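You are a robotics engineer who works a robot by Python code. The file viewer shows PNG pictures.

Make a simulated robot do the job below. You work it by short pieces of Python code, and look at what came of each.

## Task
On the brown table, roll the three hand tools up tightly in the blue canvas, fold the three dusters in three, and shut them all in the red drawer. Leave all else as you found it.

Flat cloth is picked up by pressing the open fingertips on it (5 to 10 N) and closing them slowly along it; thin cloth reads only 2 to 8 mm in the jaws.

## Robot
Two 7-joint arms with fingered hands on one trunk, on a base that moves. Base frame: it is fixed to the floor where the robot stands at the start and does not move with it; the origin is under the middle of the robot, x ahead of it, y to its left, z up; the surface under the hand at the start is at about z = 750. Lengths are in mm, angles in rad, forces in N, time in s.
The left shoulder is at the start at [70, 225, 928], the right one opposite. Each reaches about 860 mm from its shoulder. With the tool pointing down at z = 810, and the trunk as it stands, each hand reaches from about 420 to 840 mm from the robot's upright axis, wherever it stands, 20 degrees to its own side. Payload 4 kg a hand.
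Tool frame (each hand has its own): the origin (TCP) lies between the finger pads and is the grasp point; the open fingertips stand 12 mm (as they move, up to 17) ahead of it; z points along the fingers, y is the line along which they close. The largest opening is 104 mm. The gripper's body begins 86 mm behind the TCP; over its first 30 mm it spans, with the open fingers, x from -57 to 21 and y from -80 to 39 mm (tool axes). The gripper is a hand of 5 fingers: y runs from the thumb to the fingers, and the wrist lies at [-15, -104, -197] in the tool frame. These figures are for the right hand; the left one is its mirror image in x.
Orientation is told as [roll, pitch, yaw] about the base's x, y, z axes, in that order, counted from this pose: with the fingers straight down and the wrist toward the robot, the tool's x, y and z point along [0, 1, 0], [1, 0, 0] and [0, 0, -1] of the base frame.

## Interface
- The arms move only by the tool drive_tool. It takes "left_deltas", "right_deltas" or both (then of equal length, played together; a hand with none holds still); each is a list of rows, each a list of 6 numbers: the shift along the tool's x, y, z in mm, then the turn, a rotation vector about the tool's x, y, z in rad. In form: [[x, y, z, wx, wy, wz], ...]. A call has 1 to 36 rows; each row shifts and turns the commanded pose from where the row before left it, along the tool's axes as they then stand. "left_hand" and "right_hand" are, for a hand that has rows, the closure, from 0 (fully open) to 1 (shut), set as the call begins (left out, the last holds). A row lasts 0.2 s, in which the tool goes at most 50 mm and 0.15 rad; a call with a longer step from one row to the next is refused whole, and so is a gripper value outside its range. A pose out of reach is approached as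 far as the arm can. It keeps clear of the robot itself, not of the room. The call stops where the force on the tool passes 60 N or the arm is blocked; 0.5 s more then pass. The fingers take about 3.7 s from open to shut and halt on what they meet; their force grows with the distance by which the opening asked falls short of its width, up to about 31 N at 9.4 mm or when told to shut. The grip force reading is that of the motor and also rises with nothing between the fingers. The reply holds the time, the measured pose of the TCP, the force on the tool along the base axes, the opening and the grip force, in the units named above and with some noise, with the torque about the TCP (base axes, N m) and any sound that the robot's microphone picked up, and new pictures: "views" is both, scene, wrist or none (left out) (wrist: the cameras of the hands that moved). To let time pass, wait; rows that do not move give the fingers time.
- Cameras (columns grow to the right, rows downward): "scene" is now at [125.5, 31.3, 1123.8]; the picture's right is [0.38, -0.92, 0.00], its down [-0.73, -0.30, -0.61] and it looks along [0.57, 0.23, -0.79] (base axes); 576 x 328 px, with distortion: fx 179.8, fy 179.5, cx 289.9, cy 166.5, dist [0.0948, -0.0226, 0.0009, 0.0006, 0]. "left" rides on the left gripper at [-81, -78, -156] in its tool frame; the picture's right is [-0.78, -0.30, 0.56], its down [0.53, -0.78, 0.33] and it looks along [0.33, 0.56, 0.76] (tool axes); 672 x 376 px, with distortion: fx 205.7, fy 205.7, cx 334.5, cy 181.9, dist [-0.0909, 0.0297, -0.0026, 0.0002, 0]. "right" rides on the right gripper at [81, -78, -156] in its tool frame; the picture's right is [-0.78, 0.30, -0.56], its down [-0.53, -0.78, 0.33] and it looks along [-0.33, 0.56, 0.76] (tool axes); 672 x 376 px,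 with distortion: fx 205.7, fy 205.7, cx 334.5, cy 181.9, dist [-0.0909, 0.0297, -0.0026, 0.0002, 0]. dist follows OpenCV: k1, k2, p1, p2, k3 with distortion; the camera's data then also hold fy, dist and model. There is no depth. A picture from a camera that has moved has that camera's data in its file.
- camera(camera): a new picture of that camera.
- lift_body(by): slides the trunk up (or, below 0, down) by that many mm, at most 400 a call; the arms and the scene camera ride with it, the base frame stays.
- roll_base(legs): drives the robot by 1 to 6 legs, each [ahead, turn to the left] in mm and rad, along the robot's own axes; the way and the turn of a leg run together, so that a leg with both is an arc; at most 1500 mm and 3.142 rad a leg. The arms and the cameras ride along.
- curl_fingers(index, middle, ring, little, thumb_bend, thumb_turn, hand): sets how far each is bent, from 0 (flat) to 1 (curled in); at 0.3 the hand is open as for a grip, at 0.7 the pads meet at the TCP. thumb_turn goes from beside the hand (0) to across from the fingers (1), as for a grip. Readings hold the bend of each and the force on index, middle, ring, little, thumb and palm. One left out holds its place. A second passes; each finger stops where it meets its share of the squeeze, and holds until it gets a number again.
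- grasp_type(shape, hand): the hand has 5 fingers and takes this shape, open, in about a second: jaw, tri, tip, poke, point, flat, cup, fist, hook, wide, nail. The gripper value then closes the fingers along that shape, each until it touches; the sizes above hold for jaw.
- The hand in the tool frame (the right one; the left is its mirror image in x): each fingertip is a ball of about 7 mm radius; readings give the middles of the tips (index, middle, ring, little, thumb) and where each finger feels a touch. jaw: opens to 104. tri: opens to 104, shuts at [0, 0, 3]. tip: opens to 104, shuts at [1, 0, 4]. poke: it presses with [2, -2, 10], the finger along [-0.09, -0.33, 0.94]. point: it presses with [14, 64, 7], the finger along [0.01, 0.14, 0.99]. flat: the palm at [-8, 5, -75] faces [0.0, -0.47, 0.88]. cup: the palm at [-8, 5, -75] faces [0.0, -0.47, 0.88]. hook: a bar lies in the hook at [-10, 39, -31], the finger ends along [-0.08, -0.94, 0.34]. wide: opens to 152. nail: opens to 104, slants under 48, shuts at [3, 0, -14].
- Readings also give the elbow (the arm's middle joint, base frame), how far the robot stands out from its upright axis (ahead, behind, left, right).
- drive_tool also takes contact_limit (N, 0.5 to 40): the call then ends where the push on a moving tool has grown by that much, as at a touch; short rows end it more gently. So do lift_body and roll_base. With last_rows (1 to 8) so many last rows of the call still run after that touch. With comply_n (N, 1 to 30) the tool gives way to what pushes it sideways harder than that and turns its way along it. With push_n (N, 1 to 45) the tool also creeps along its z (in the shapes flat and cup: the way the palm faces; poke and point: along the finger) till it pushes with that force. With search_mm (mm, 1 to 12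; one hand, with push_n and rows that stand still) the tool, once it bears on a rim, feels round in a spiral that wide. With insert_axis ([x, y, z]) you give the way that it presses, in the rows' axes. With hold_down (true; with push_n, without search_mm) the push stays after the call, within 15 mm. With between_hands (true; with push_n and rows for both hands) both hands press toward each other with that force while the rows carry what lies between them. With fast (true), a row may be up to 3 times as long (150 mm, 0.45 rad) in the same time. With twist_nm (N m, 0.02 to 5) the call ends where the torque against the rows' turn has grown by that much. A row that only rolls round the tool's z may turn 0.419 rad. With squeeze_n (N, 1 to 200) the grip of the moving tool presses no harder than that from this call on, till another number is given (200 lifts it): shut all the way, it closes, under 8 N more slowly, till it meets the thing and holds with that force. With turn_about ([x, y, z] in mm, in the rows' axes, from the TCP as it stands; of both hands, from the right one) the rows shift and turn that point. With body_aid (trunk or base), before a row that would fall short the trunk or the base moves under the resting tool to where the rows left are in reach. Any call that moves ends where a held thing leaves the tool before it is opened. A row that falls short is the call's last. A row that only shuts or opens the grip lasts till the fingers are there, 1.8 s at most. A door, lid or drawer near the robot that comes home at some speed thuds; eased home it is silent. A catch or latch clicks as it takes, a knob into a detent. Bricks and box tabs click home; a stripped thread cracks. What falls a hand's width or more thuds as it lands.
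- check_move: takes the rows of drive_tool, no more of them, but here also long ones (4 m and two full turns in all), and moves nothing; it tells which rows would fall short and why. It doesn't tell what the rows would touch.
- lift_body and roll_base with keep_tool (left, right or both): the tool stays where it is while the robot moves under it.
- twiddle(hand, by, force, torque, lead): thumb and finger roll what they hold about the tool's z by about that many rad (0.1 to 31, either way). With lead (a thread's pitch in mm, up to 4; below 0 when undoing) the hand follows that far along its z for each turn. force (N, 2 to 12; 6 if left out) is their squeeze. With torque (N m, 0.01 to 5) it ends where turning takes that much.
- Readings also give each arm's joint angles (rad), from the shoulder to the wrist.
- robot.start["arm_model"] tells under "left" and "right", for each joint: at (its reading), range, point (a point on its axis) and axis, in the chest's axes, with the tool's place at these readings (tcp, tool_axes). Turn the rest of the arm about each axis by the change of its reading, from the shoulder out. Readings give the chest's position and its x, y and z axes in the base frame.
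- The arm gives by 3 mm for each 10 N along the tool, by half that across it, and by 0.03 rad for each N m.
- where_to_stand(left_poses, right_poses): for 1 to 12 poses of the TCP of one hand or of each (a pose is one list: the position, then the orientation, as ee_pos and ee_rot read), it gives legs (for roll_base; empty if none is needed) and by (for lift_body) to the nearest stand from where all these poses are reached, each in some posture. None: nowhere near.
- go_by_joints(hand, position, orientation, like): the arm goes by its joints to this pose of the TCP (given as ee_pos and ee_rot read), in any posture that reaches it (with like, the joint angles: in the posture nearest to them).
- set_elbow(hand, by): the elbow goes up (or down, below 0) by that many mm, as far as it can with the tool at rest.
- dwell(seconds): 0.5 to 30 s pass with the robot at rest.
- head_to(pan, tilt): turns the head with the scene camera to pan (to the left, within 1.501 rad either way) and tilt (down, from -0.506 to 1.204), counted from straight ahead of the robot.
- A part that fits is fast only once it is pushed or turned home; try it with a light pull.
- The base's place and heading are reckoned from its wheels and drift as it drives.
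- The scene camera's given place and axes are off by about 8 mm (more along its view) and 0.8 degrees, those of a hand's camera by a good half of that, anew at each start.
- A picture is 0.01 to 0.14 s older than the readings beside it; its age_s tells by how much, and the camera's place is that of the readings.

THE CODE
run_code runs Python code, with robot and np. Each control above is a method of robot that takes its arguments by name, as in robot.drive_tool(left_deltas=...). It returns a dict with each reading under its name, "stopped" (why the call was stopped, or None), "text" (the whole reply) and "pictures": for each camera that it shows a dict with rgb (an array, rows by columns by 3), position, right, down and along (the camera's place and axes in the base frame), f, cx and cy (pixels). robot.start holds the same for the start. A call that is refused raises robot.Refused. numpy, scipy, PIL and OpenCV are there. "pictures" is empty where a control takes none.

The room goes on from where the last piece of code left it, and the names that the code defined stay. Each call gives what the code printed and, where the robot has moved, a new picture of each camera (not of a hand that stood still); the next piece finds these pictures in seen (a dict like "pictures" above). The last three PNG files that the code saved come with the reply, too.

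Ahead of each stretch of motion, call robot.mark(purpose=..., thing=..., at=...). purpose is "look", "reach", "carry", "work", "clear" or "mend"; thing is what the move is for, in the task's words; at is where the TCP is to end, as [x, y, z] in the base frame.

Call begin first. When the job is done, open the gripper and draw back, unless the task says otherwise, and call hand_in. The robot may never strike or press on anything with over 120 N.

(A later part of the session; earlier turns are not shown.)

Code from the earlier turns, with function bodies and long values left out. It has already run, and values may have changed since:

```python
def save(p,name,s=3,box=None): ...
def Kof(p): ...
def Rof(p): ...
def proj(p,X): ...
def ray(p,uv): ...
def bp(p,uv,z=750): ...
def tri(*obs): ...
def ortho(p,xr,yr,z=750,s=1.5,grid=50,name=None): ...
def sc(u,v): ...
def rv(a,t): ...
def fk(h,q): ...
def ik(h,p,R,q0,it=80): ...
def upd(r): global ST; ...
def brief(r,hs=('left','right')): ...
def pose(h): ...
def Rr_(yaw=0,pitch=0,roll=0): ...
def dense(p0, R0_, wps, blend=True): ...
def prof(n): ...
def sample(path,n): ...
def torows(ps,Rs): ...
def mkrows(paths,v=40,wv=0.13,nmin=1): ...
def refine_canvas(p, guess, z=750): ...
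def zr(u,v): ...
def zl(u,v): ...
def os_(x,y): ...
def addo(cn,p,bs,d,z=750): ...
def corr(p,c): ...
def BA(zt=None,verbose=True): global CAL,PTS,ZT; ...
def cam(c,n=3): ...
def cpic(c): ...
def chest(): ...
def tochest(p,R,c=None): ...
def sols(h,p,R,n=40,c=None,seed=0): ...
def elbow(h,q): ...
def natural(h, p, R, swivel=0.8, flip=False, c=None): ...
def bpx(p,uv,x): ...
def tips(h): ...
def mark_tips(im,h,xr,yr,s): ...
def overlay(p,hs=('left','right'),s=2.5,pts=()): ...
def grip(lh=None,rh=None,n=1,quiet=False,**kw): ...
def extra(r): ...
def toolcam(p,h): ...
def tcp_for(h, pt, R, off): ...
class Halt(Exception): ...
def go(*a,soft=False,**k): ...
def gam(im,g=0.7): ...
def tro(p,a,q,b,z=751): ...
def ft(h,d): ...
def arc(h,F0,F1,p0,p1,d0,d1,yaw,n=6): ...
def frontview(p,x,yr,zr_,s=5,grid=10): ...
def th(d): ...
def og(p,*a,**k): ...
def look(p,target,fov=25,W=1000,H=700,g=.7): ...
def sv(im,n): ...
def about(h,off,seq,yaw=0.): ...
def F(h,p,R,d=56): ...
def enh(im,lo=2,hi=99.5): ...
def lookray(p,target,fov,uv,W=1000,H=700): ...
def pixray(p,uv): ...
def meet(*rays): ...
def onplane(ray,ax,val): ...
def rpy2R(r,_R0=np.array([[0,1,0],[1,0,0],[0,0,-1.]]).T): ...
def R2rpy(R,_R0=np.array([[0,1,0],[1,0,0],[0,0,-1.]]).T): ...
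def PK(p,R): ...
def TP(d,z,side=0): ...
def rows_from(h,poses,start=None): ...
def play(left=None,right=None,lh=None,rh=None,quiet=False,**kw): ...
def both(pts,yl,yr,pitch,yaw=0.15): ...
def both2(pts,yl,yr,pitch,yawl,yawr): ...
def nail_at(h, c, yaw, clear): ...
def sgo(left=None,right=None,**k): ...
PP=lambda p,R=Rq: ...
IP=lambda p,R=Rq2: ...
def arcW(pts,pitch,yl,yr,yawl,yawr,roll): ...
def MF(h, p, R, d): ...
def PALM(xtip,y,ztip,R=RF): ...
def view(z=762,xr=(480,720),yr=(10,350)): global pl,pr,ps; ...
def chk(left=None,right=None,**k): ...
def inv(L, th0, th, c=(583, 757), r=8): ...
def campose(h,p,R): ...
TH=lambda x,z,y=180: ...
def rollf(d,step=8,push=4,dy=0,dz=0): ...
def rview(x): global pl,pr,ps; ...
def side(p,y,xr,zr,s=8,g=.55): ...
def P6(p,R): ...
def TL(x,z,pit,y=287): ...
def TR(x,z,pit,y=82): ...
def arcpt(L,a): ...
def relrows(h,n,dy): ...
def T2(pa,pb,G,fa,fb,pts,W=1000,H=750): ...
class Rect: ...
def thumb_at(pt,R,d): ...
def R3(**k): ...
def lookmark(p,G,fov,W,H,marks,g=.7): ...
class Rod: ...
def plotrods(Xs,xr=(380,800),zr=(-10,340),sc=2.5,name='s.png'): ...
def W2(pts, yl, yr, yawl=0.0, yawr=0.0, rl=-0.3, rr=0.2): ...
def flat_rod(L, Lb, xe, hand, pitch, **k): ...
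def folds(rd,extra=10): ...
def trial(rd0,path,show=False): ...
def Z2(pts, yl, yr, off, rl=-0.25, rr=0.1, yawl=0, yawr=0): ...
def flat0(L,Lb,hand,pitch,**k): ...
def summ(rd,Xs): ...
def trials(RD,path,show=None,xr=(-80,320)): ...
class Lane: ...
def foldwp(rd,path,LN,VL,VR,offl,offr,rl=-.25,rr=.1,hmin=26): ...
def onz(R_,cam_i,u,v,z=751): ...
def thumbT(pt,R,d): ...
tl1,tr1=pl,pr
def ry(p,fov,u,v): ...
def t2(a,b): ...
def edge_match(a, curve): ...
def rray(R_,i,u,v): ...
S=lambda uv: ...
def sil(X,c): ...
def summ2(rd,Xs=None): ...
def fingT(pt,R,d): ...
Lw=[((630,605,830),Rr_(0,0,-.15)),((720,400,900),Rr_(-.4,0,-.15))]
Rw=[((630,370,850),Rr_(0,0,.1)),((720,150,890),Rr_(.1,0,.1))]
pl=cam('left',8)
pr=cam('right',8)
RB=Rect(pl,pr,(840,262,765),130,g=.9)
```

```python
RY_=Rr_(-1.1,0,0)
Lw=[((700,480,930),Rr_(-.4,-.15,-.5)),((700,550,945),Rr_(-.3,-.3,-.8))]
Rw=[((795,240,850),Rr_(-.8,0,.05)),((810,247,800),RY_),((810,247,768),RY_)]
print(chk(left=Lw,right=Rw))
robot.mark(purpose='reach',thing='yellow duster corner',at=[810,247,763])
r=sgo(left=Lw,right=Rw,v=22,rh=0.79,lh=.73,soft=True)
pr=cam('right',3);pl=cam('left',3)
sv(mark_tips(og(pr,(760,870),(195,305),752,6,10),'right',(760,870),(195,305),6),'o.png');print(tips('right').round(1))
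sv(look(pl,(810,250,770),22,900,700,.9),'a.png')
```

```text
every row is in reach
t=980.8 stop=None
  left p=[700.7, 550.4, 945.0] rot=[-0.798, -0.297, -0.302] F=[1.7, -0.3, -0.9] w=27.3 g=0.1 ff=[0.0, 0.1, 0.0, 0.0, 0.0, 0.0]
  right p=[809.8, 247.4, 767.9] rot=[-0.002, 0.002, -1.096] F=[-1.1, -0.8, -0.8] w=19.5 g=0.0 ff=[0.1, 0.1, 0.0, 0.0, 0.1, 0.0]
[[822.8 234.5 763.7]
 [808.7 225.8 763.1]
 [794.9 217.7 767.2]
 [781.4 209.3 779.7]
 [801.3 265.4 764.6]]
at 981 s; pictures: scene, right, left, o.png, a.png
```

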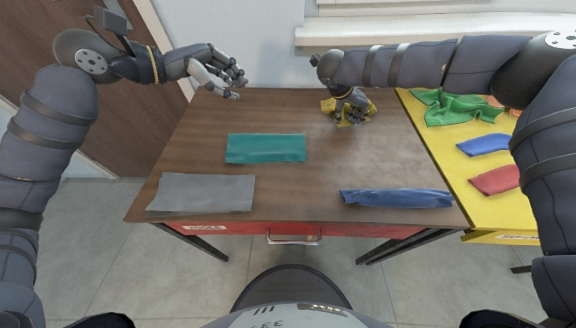

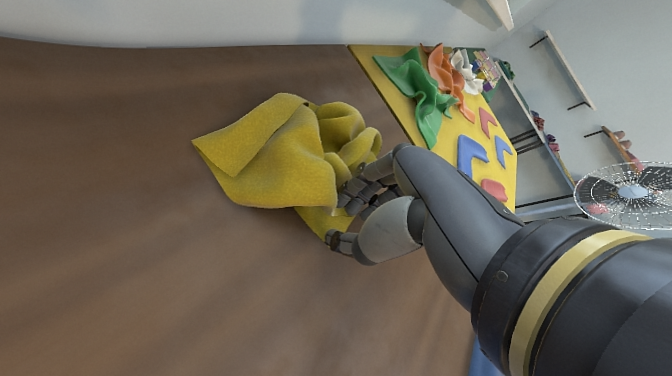

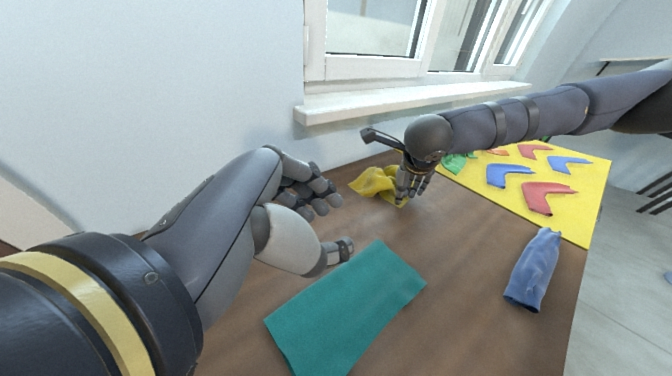

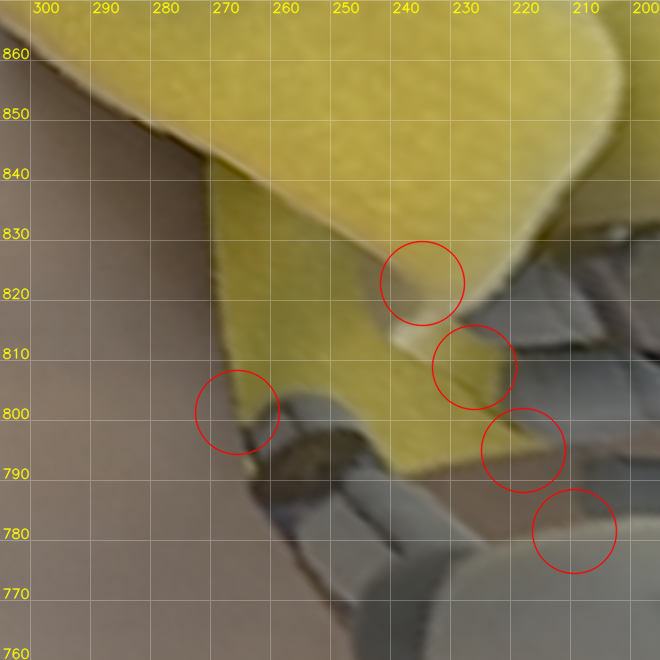

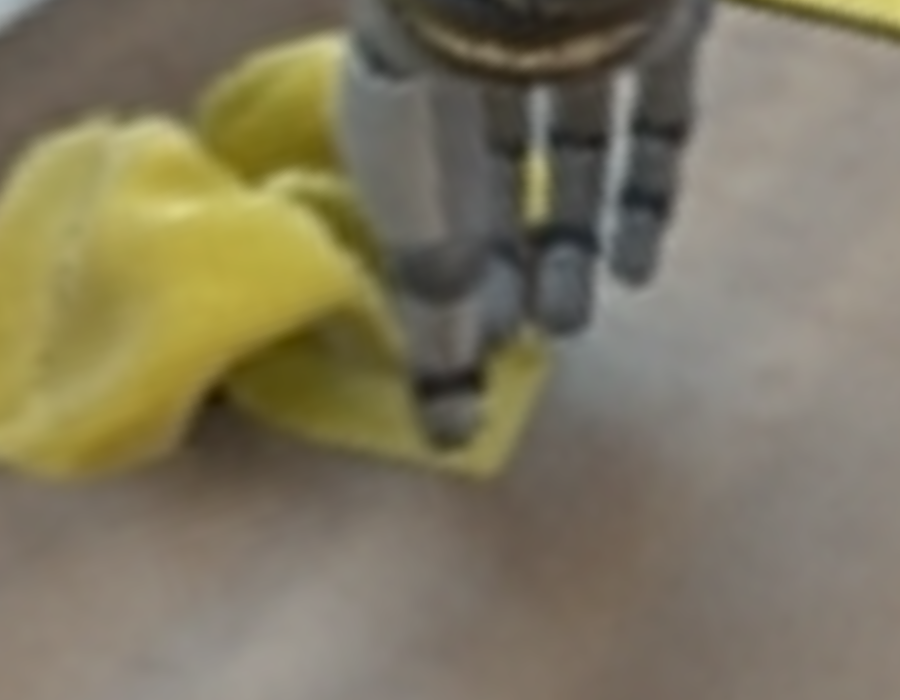

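```python
pr=cam('right',8)
sv(look(pr,(812,247,765),40,1100,850,.75),'a.png');print(pr['position'])
```

```text
[849.02686858 359.79661245 927.44009416]
at 981 s; pictures: a.png
```

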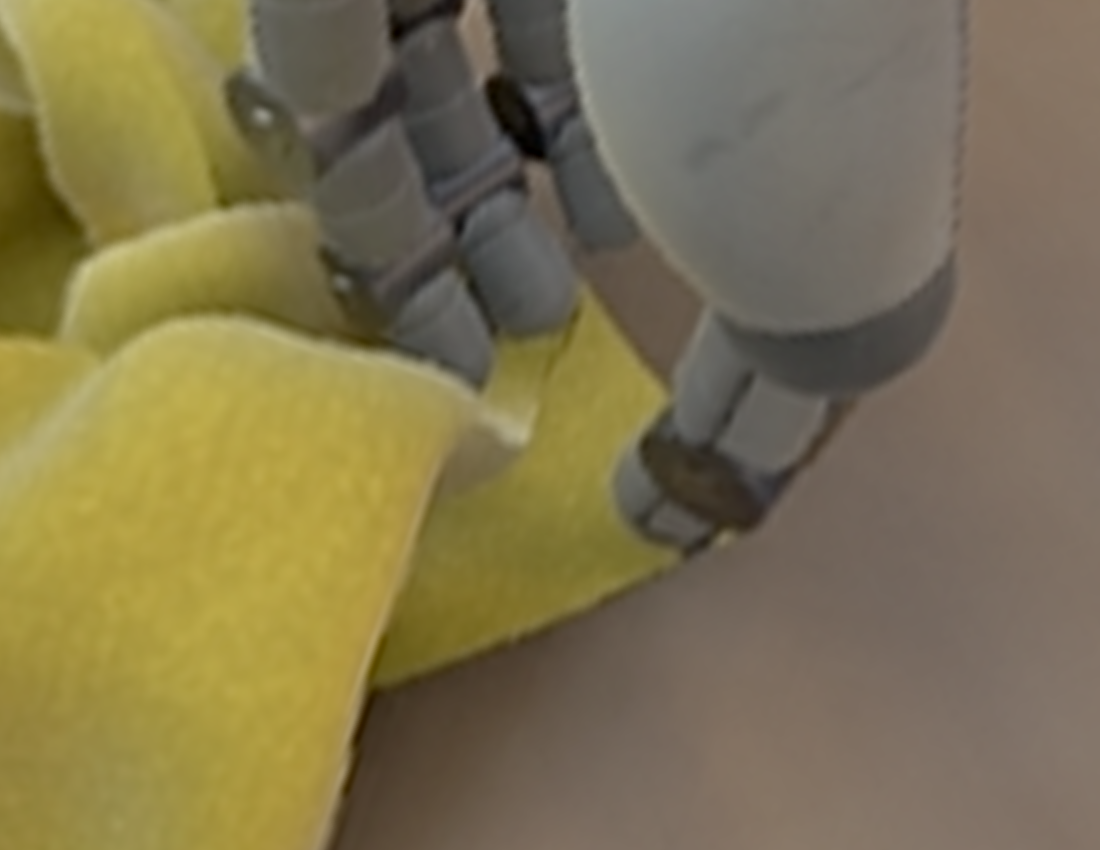

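```python
Rp=Rr_(-1.1,-.5,0);d=35
robot.mark(purpose='work',thing='yellow duster: draw the corner out of the heap',at=[780,287,768])
r=sgo(right=[(thumbT((800,261,763),Rp,d),Rp),(thumbT((800,260.5,757),Rp,d),Rp)],v=6,wv=.13,soft=True)
r=sgo(right=[(thumbT((772,300,757),Rp,d),Rp)],v=10,soft=True)
pr=cam('right',4);pl=cam('left',3)
sv(mark_tips(og(pr,(740,870),(195,325),752,5,10),'right',(740,870),(195,325),5),'o.png');print(tips('right').round(1))
sv(look(pr,(790,275,760),50,1100,850,.75),'a.png')
```

```text
t=983.7 stop=None
  right p=[806.4, 248.8, 770.4] rot=[0.009, -0.504, -1.105] F=[-1.7, -0.4, 2.6] w=20.1 g=0.1 ff=[0.0, 0.1, 0.0, 0.0, 0.1, 0.0]
t=985.6 stop=None
  right p=[779.6, 286.2, 769.8] rot=[-0.005, -0.504, -1.103] F=[0.4, -3.3, 6.9] w=20.8 g=0.0 ff=[0.0, 0.1, 0.0, 0.1, 1.0, 0.0]
   >> right_touch: [-, -, -, -, [3.5, -19.5, 12.0]]
[[792.5 273.3 774.5]
 [778.4 264.7 774.7]
 [763.5 258.6 778.8]
 [747.2 255.8 790.4]
 [773.7 296.7 759.3]]
at 986 s; pictures: scene, right, o.png, a.png
```

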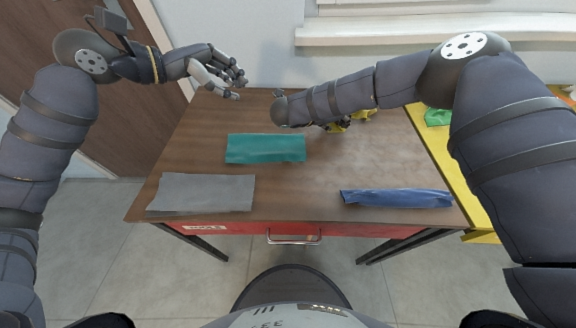

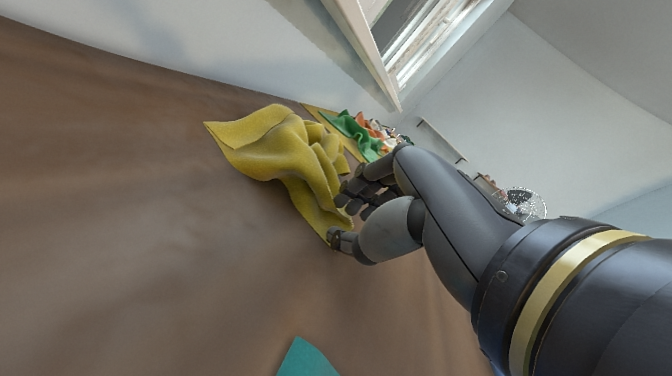

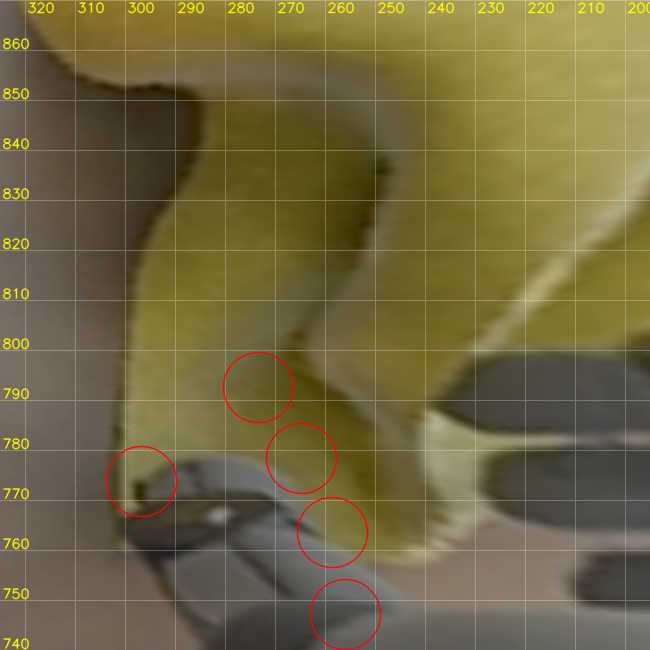

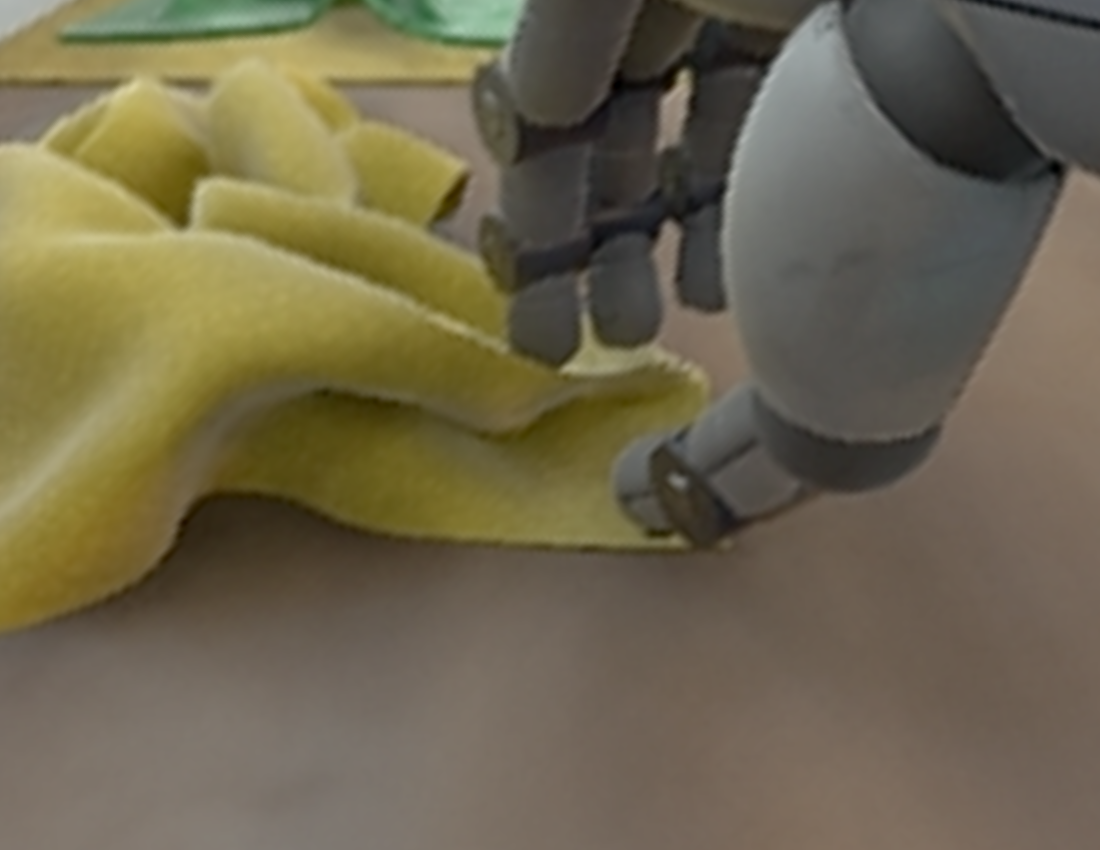

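```python
T0=np.array([773,297.5,757.5])
robot.mark(purpose='work',thing='yellow duster: smooth the corner flat',at=[788,266,762])
rows=[(thumbT(T0,Rr_(-1.1,p_,0),d_),Rr_(-1.1,p_,0)) for p_,d_ in ((-.5,30),(-.45,27),(-.33,27),(-.21,27),(-.12,27))]
r=play(right=rows,rh=.885)
rows=[(thumbT(T0,Rr_(-1.1,-3.4/d_,0),d_),Rr_(-1.1,-3.4/d_,0)) for d_ in np.minimum(27+5.6*np.arange(1,10),72)]
r=play(right=rows,rh=.45)
pr=cam('right',4)
sv(mark_tips(og(pr,(740,870),(195,325),752,5,10),'right',(740,870),(195,325),5),'o.png');print(tips('right').round(1))
sv(look(pr,(790,270,760),50,1100,850,.75),'a.png')
```

```text
t=987.1 stop=stopped in row 4 (right hand): the held thing left the tool; the commanded pose is now the measured one
  right p=[778.4, 286.5, 766.4] rot=[0.005, -0.323, -1.101] F=[-0.5, -2.0, 5.5] w=11.5 g=0.1 ff=[0.0, 0.1, 0.0, 0.1, 0.1, 0.0]
Traceback (most recent call last):
  File "code302", line 6, in <module>
    r=play(right=rows,rh=.45)
  File "code98", line 13, in play
    r=upd(robot.drive_tool(**a,**kw))
          ~~~~~~~~~~~~~~~~^^^^^^^^^^
Refused: row 1 steps farther than a row can; nothing moved
at 987 s; pictures: scene, right
```

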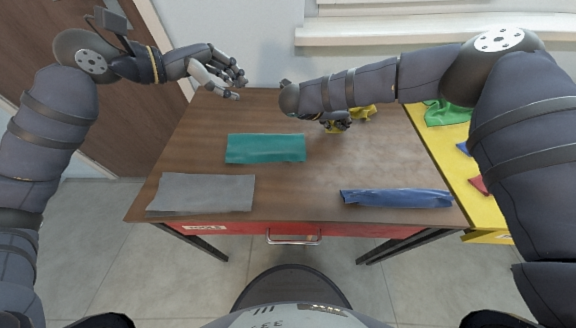

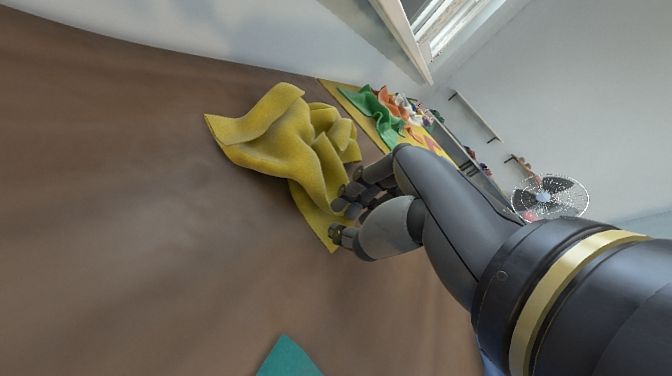

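```python
pr=cam('right',4);print(tips('right').round(1),pose('right')[0])
sv(look(pr,(785,280,760),45,1100,850,.75),'a.png')
```

```text
[[789.6 277.8 765.7]
 [774.2 270.  767.2]
 [759.2 262.2 770.9]
 [745.8 258.7 782.5]
 [773.  295.8 759.4]] [778.4 286.5 766.4]
at 987 s; pictures: a.png
```

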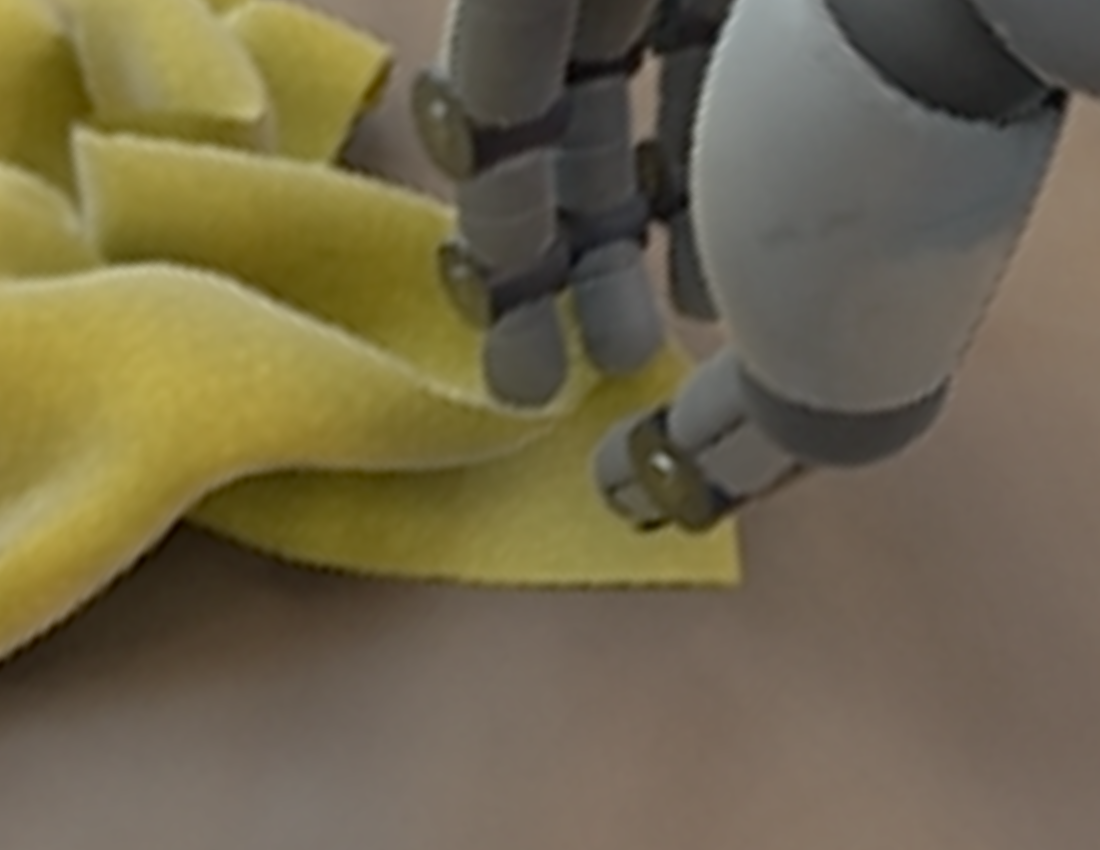

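```python
T0=np.array([773,296,757.5])
p,R=pose('right');print(R2rpy(R))
rows=[(thumbT(T0,Rr_(-1.1,p_,0),26),Rr_(-1.1,p_,0)) for p_ in (-.25,-.17)]
r=play(right=rows)
rows=[(thumbT(T0,Rr_(-1.1,-3.8/d_,0),d_),Rr_(-1.1,-3.8/d_,0)) for d_ in np.minimum(26+5.6*np.arange(1,11),78)]
r=play(right=rows,rh=.39)
pr=cam('right',4)
sv(mark_tips(og(pr,(740,870),(195,325),752,5,10),'right',(740,870),(195,325),5),'o.png');print(tips('right').round(1))
sv(look(pr,(790,270,760),55,1100,850,.75),'a.png')
```

```text
[ 0.005 -0.323 -1.101]
t=988.0 stop=None
  right p=[778.8, 284.8, 764.9] rot=[0.005, -0.173, -1.1] F=[0.5, -4.0, 10.4] w=12.7 g=0.1 ff=[0.0, 0.0, 0.0, 0.0, 0.1, 0.0]
t=990.5 stop=None
  right p=[790.5, 262.2, 762.3] rot=[0.002, -0.047, -1.105] F=[0.9, -0.7, 7.8] w=11.8 g=0.6 ff=[0.1, 0.0, 0.0, 0.0, 0.0, 0.0]
[[799.7 257.1 758.5]
 [783.9 250.2 758.6]
 [767.4 245.4 761.5]
 [754.5 239.3 774.2]
 [785.1 277.5 759.9]]
at 991 s; pictures: scene, right, o.png, a.png
```

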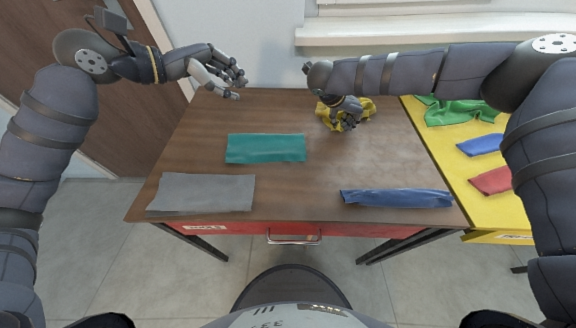

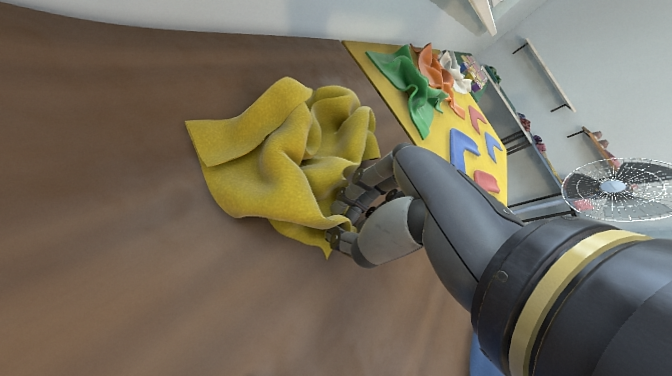

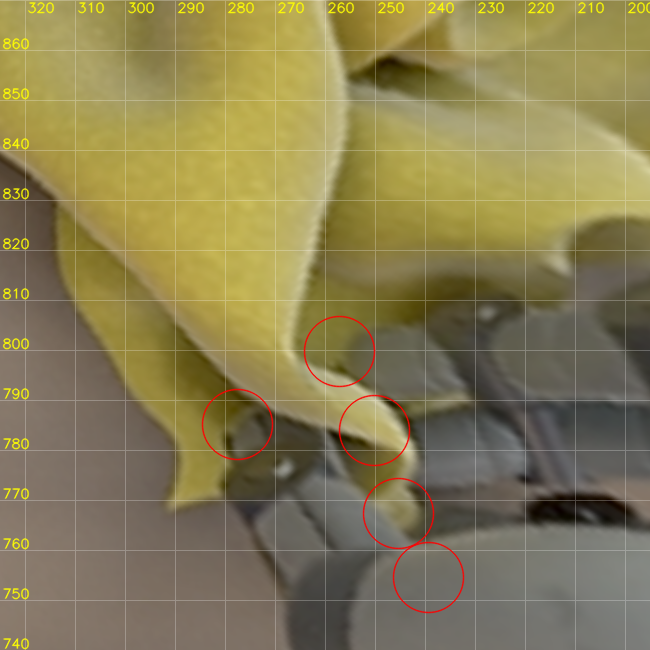

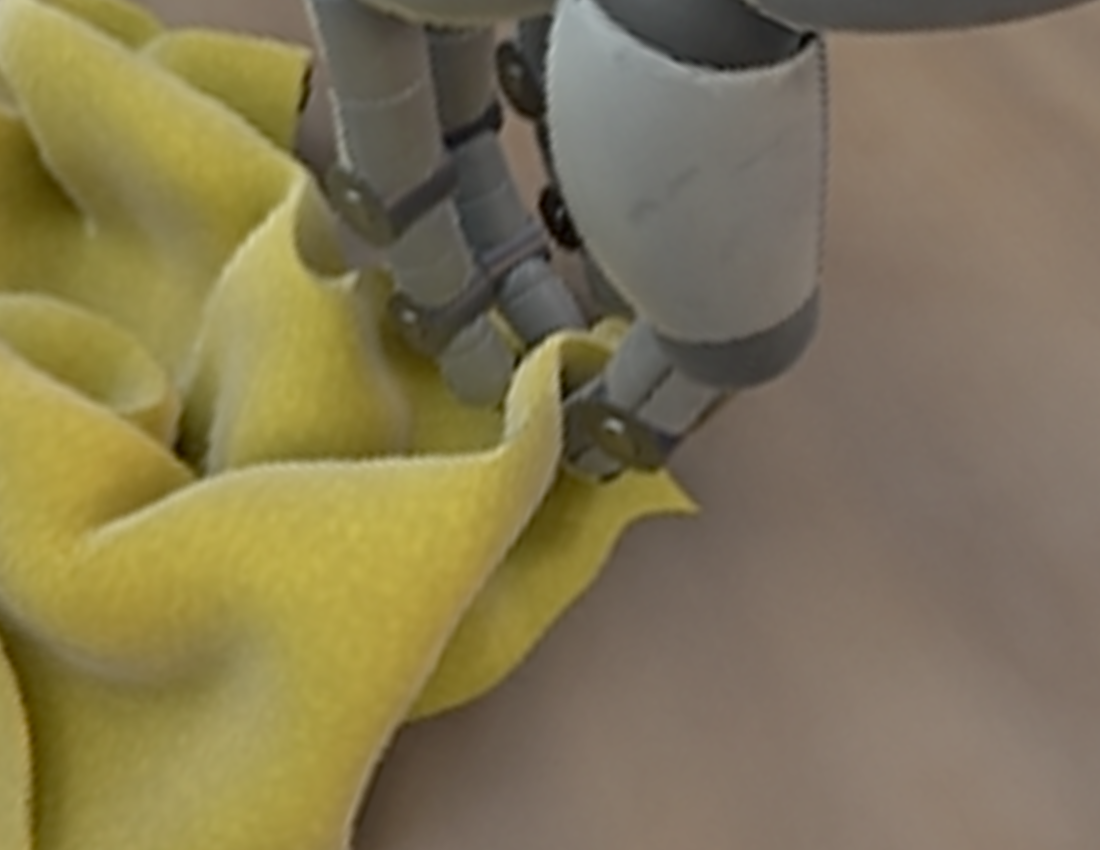

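```python
robot.mark(purpose='mend',thing='yellow duster: pinch the fold by its corner',at=[790,262,764])
p,R=pose('right')
r=play(right=[(p+[0,0,1.5],R)]*5,rh=1.0,squeeze_n=20)
pr=cam('right',3)
sv(look(pr,(790,262,765),55,1100,850,.75),'a.png')
```

```text
t=992.0 stop=None
  right p=[790.1, 261.9, 762.1] rot=[-0.002, -0.049, -1.103] F=[-0.8, -1.6, 6.0] w=0.0 g=19.7 ff=[0.1, 0.1, 0.0, 0.0, 0.1, 0.0]
   >> left_mean force: [1.54, -0.38, 0.87]
   >> right_mean force: [-0.52, -0.13, 5.27]
at 992 s; pictures: scene, right, a.png
```

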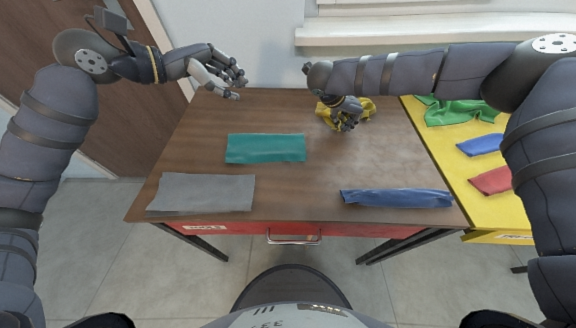

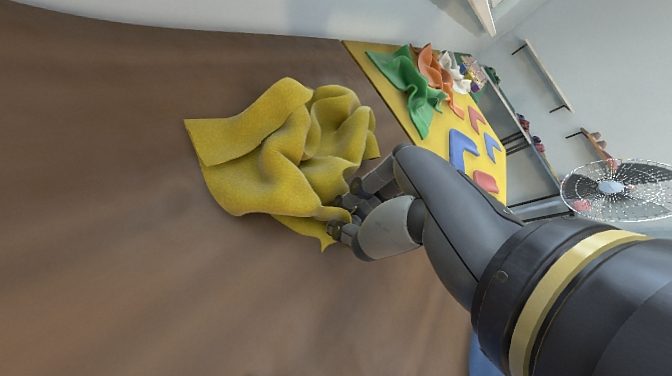

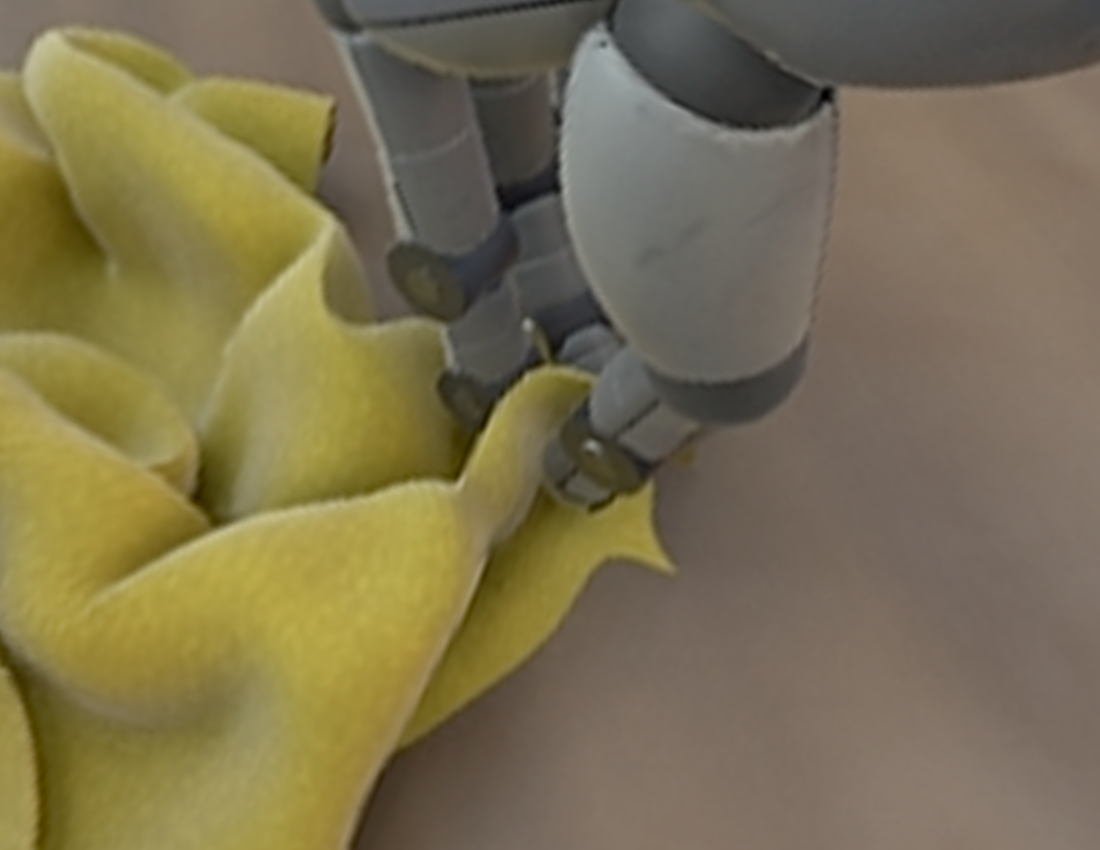

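```python
robot.mark(purpose='work',thing='yellow duster: let it hang open',at=[770,250,1125])
Rw=[((792,260,830),Rr_(-1.1,-.05,0)),((790,252,980),Rr_(-.9,0,0)),((770,250,1125),Rr_(-.7,.1,0))]
r=sgo(right=Rw,v=25,soft=True,hold=4)
ps=cam('scene',6);pl=cam('left',4);pr=cam('right',3)
G=(770,250,950)
sv(np.hstack([look(pl,G,42,600,1000,.85),look(pr,G,55,600,1000),look(ps,G,28,600,1000,.85)]),'a.png')
print(pl['position'],pr['position'],ps['position'])
```

```text
t=996.7 stop=None
  right p=[772.4, 250.1, 1120.5] rot=[-0.003, 0.101, -0.702] F=[-1.8, -0.7, 0.2] w=0.0 g=19.5 ff=[0.1, 0.1, 0.1, 0.1, 0.0, 0.0]
   >> left_mean force: [1.44, -0.31, 0.85]
   >> right_mean force: [-1.69, -0.71, 0.33]
[ 602.38065651  637.66738122 1083.32241628] [ 777.62309928  358.80562792 1287.75123087] [ 309.15314958  424.02252685 1185.7405849 ]
at 998 s; pictures: scene, right, a.png
```

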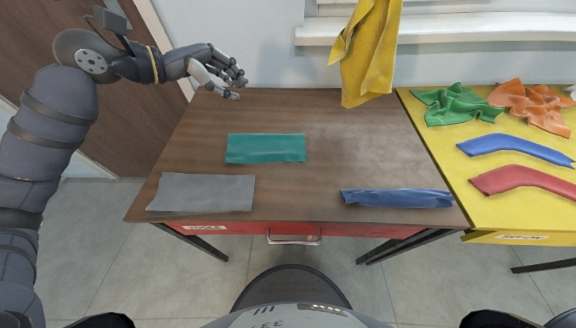

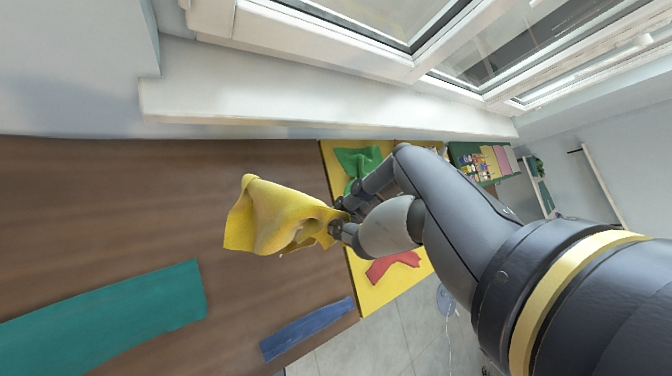

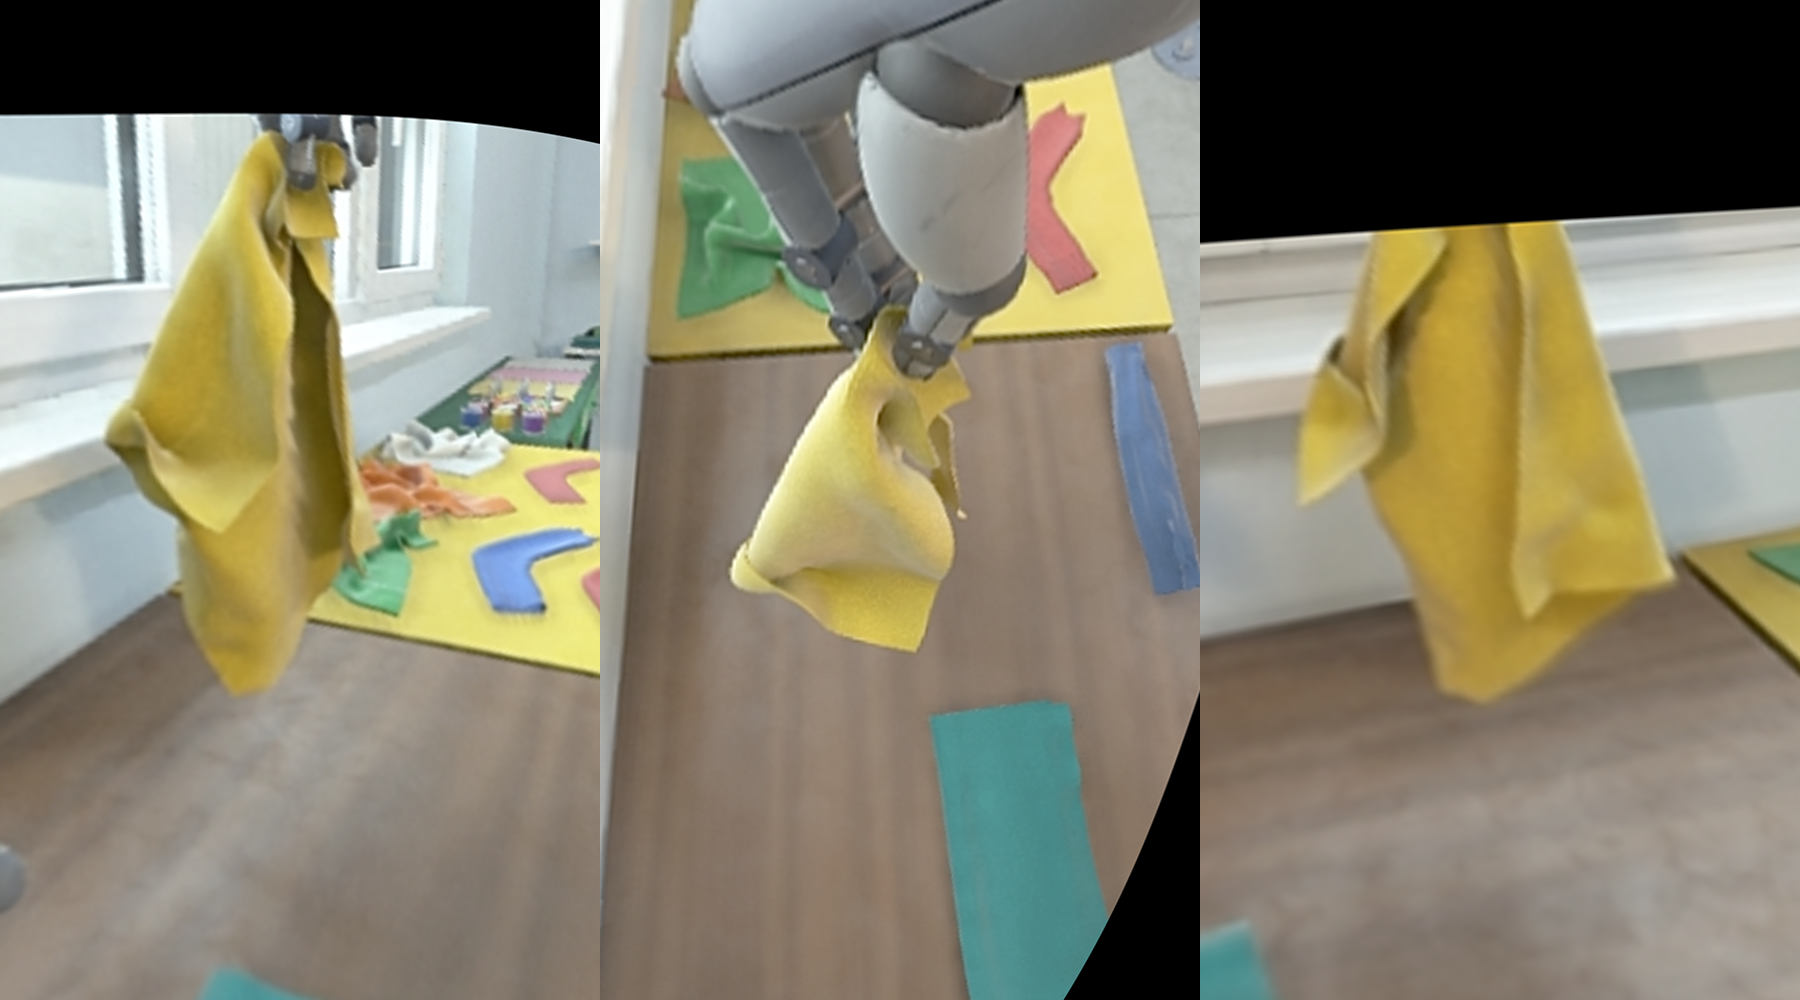

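```python
G=(770,250,950)
def m3(a,b,c):
    rs=[]
    if a: rs.append(lookray(pl,G,42,a,600,1000))
    if b: rs.append(lookray(pr,G,55,b,600,1000))
    if c: rs.append(lookray(ps,G,28,c,600,1000))
    return meet(*rs)
print('Y2',m3((222,533),(317,652),(100,505)))
print('root s',m3((277,462),(340,582),(165,462)))
print('root l',m3((135,410),(150,560),(130,362)))
print('mid l',m3((160,485),(225,625),None))
print('Y4',m3((362,572),(363,517),(330,618)))
print('Y1',m3((338,237),(372,398),None))
print('Y3',m3((238,694),None,(280,703)))
ps=cam('scene',10);pl=cam('left',8);pr=cam('right',6)
G2=(775,310,965)
sv(np.hstack([look(pl,G2,24,600,700,.9),look(pr,G2,24,600,700,.9),look(ps,G2,16,600,700,.95)]),'a.png')
```

```text
Y2 (array([768.2, 341.9, 962.4]), [1.7, 1.1, 1.5])
root s (array([754.1, 312.1, 987.5]), [1.6, 3.7, 3.9])
root l (array([ 846.6,  299.5, 1002.1]), [3.7, 6.4, 8.9])
mid l (array([814.6, 324.4, 973.8]), [1.0, 1.0])
Y4 (array([728.8, 252.7, 912.8]), [2.4, 1.4, 1.5])
Y1 (array([ 744.6,  257.7, 1091.5]), [1.6, 1.6])
Y3 (array([816. , 244. , 808.8]), [1.4, 1.4])
at 998 s; pictures: a.png
```

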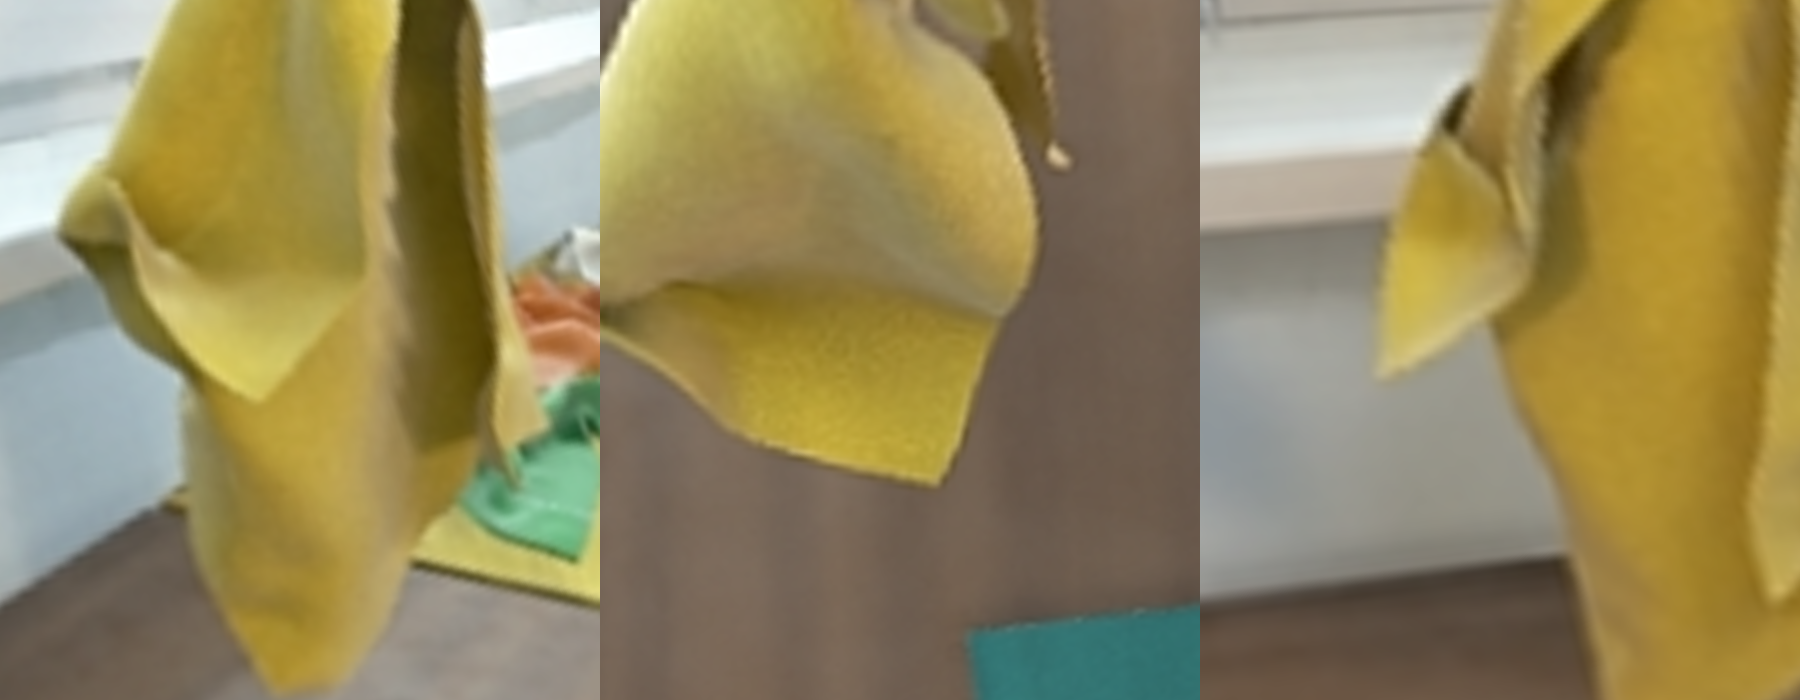

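```python
def Ryz(y,z):
    y=np.array(y,float);y/=np.linalg.norm(y);z=np.array(z,float);z-=y*(z@y);z/=np.linalg.norm(z);return np.c_[np.cross(y,z),y,z]
P=np.array([775,327,974.])
for y,z in (((.35,.85,.35),(.9,-.35,-.15)),((.3,.75,.6),(.9,-.45,.05)),((.5,.7,.5),(.8,-.6,0)),((.45,.8,.4),(.8,-.5,-.1))):
    R=Ryz(y,z);pre=P-55*R[:,2]
    print(R2rpy(R),(P+R@[15,-104,-197]).round(),chk(left=[(pre+[-10,60,0],R),(pre,R),(P,R)])[:200])
```

```text
[-1.41974358 -0.36380204  1.18018928] [554. 307. 951.] every row is in reach
[-1.66027553 -0.63886514  1.19028995] [570. 340. 886.] every row is in reach
[-1.58248228 -0.52650981  0.95054684] [568. 375. 907.] every row is in reach
[-1.49215555 -0.41097239  1.05840687] [556. 341. 933.] every row is in reach
at 998 s; pictures: scene
```

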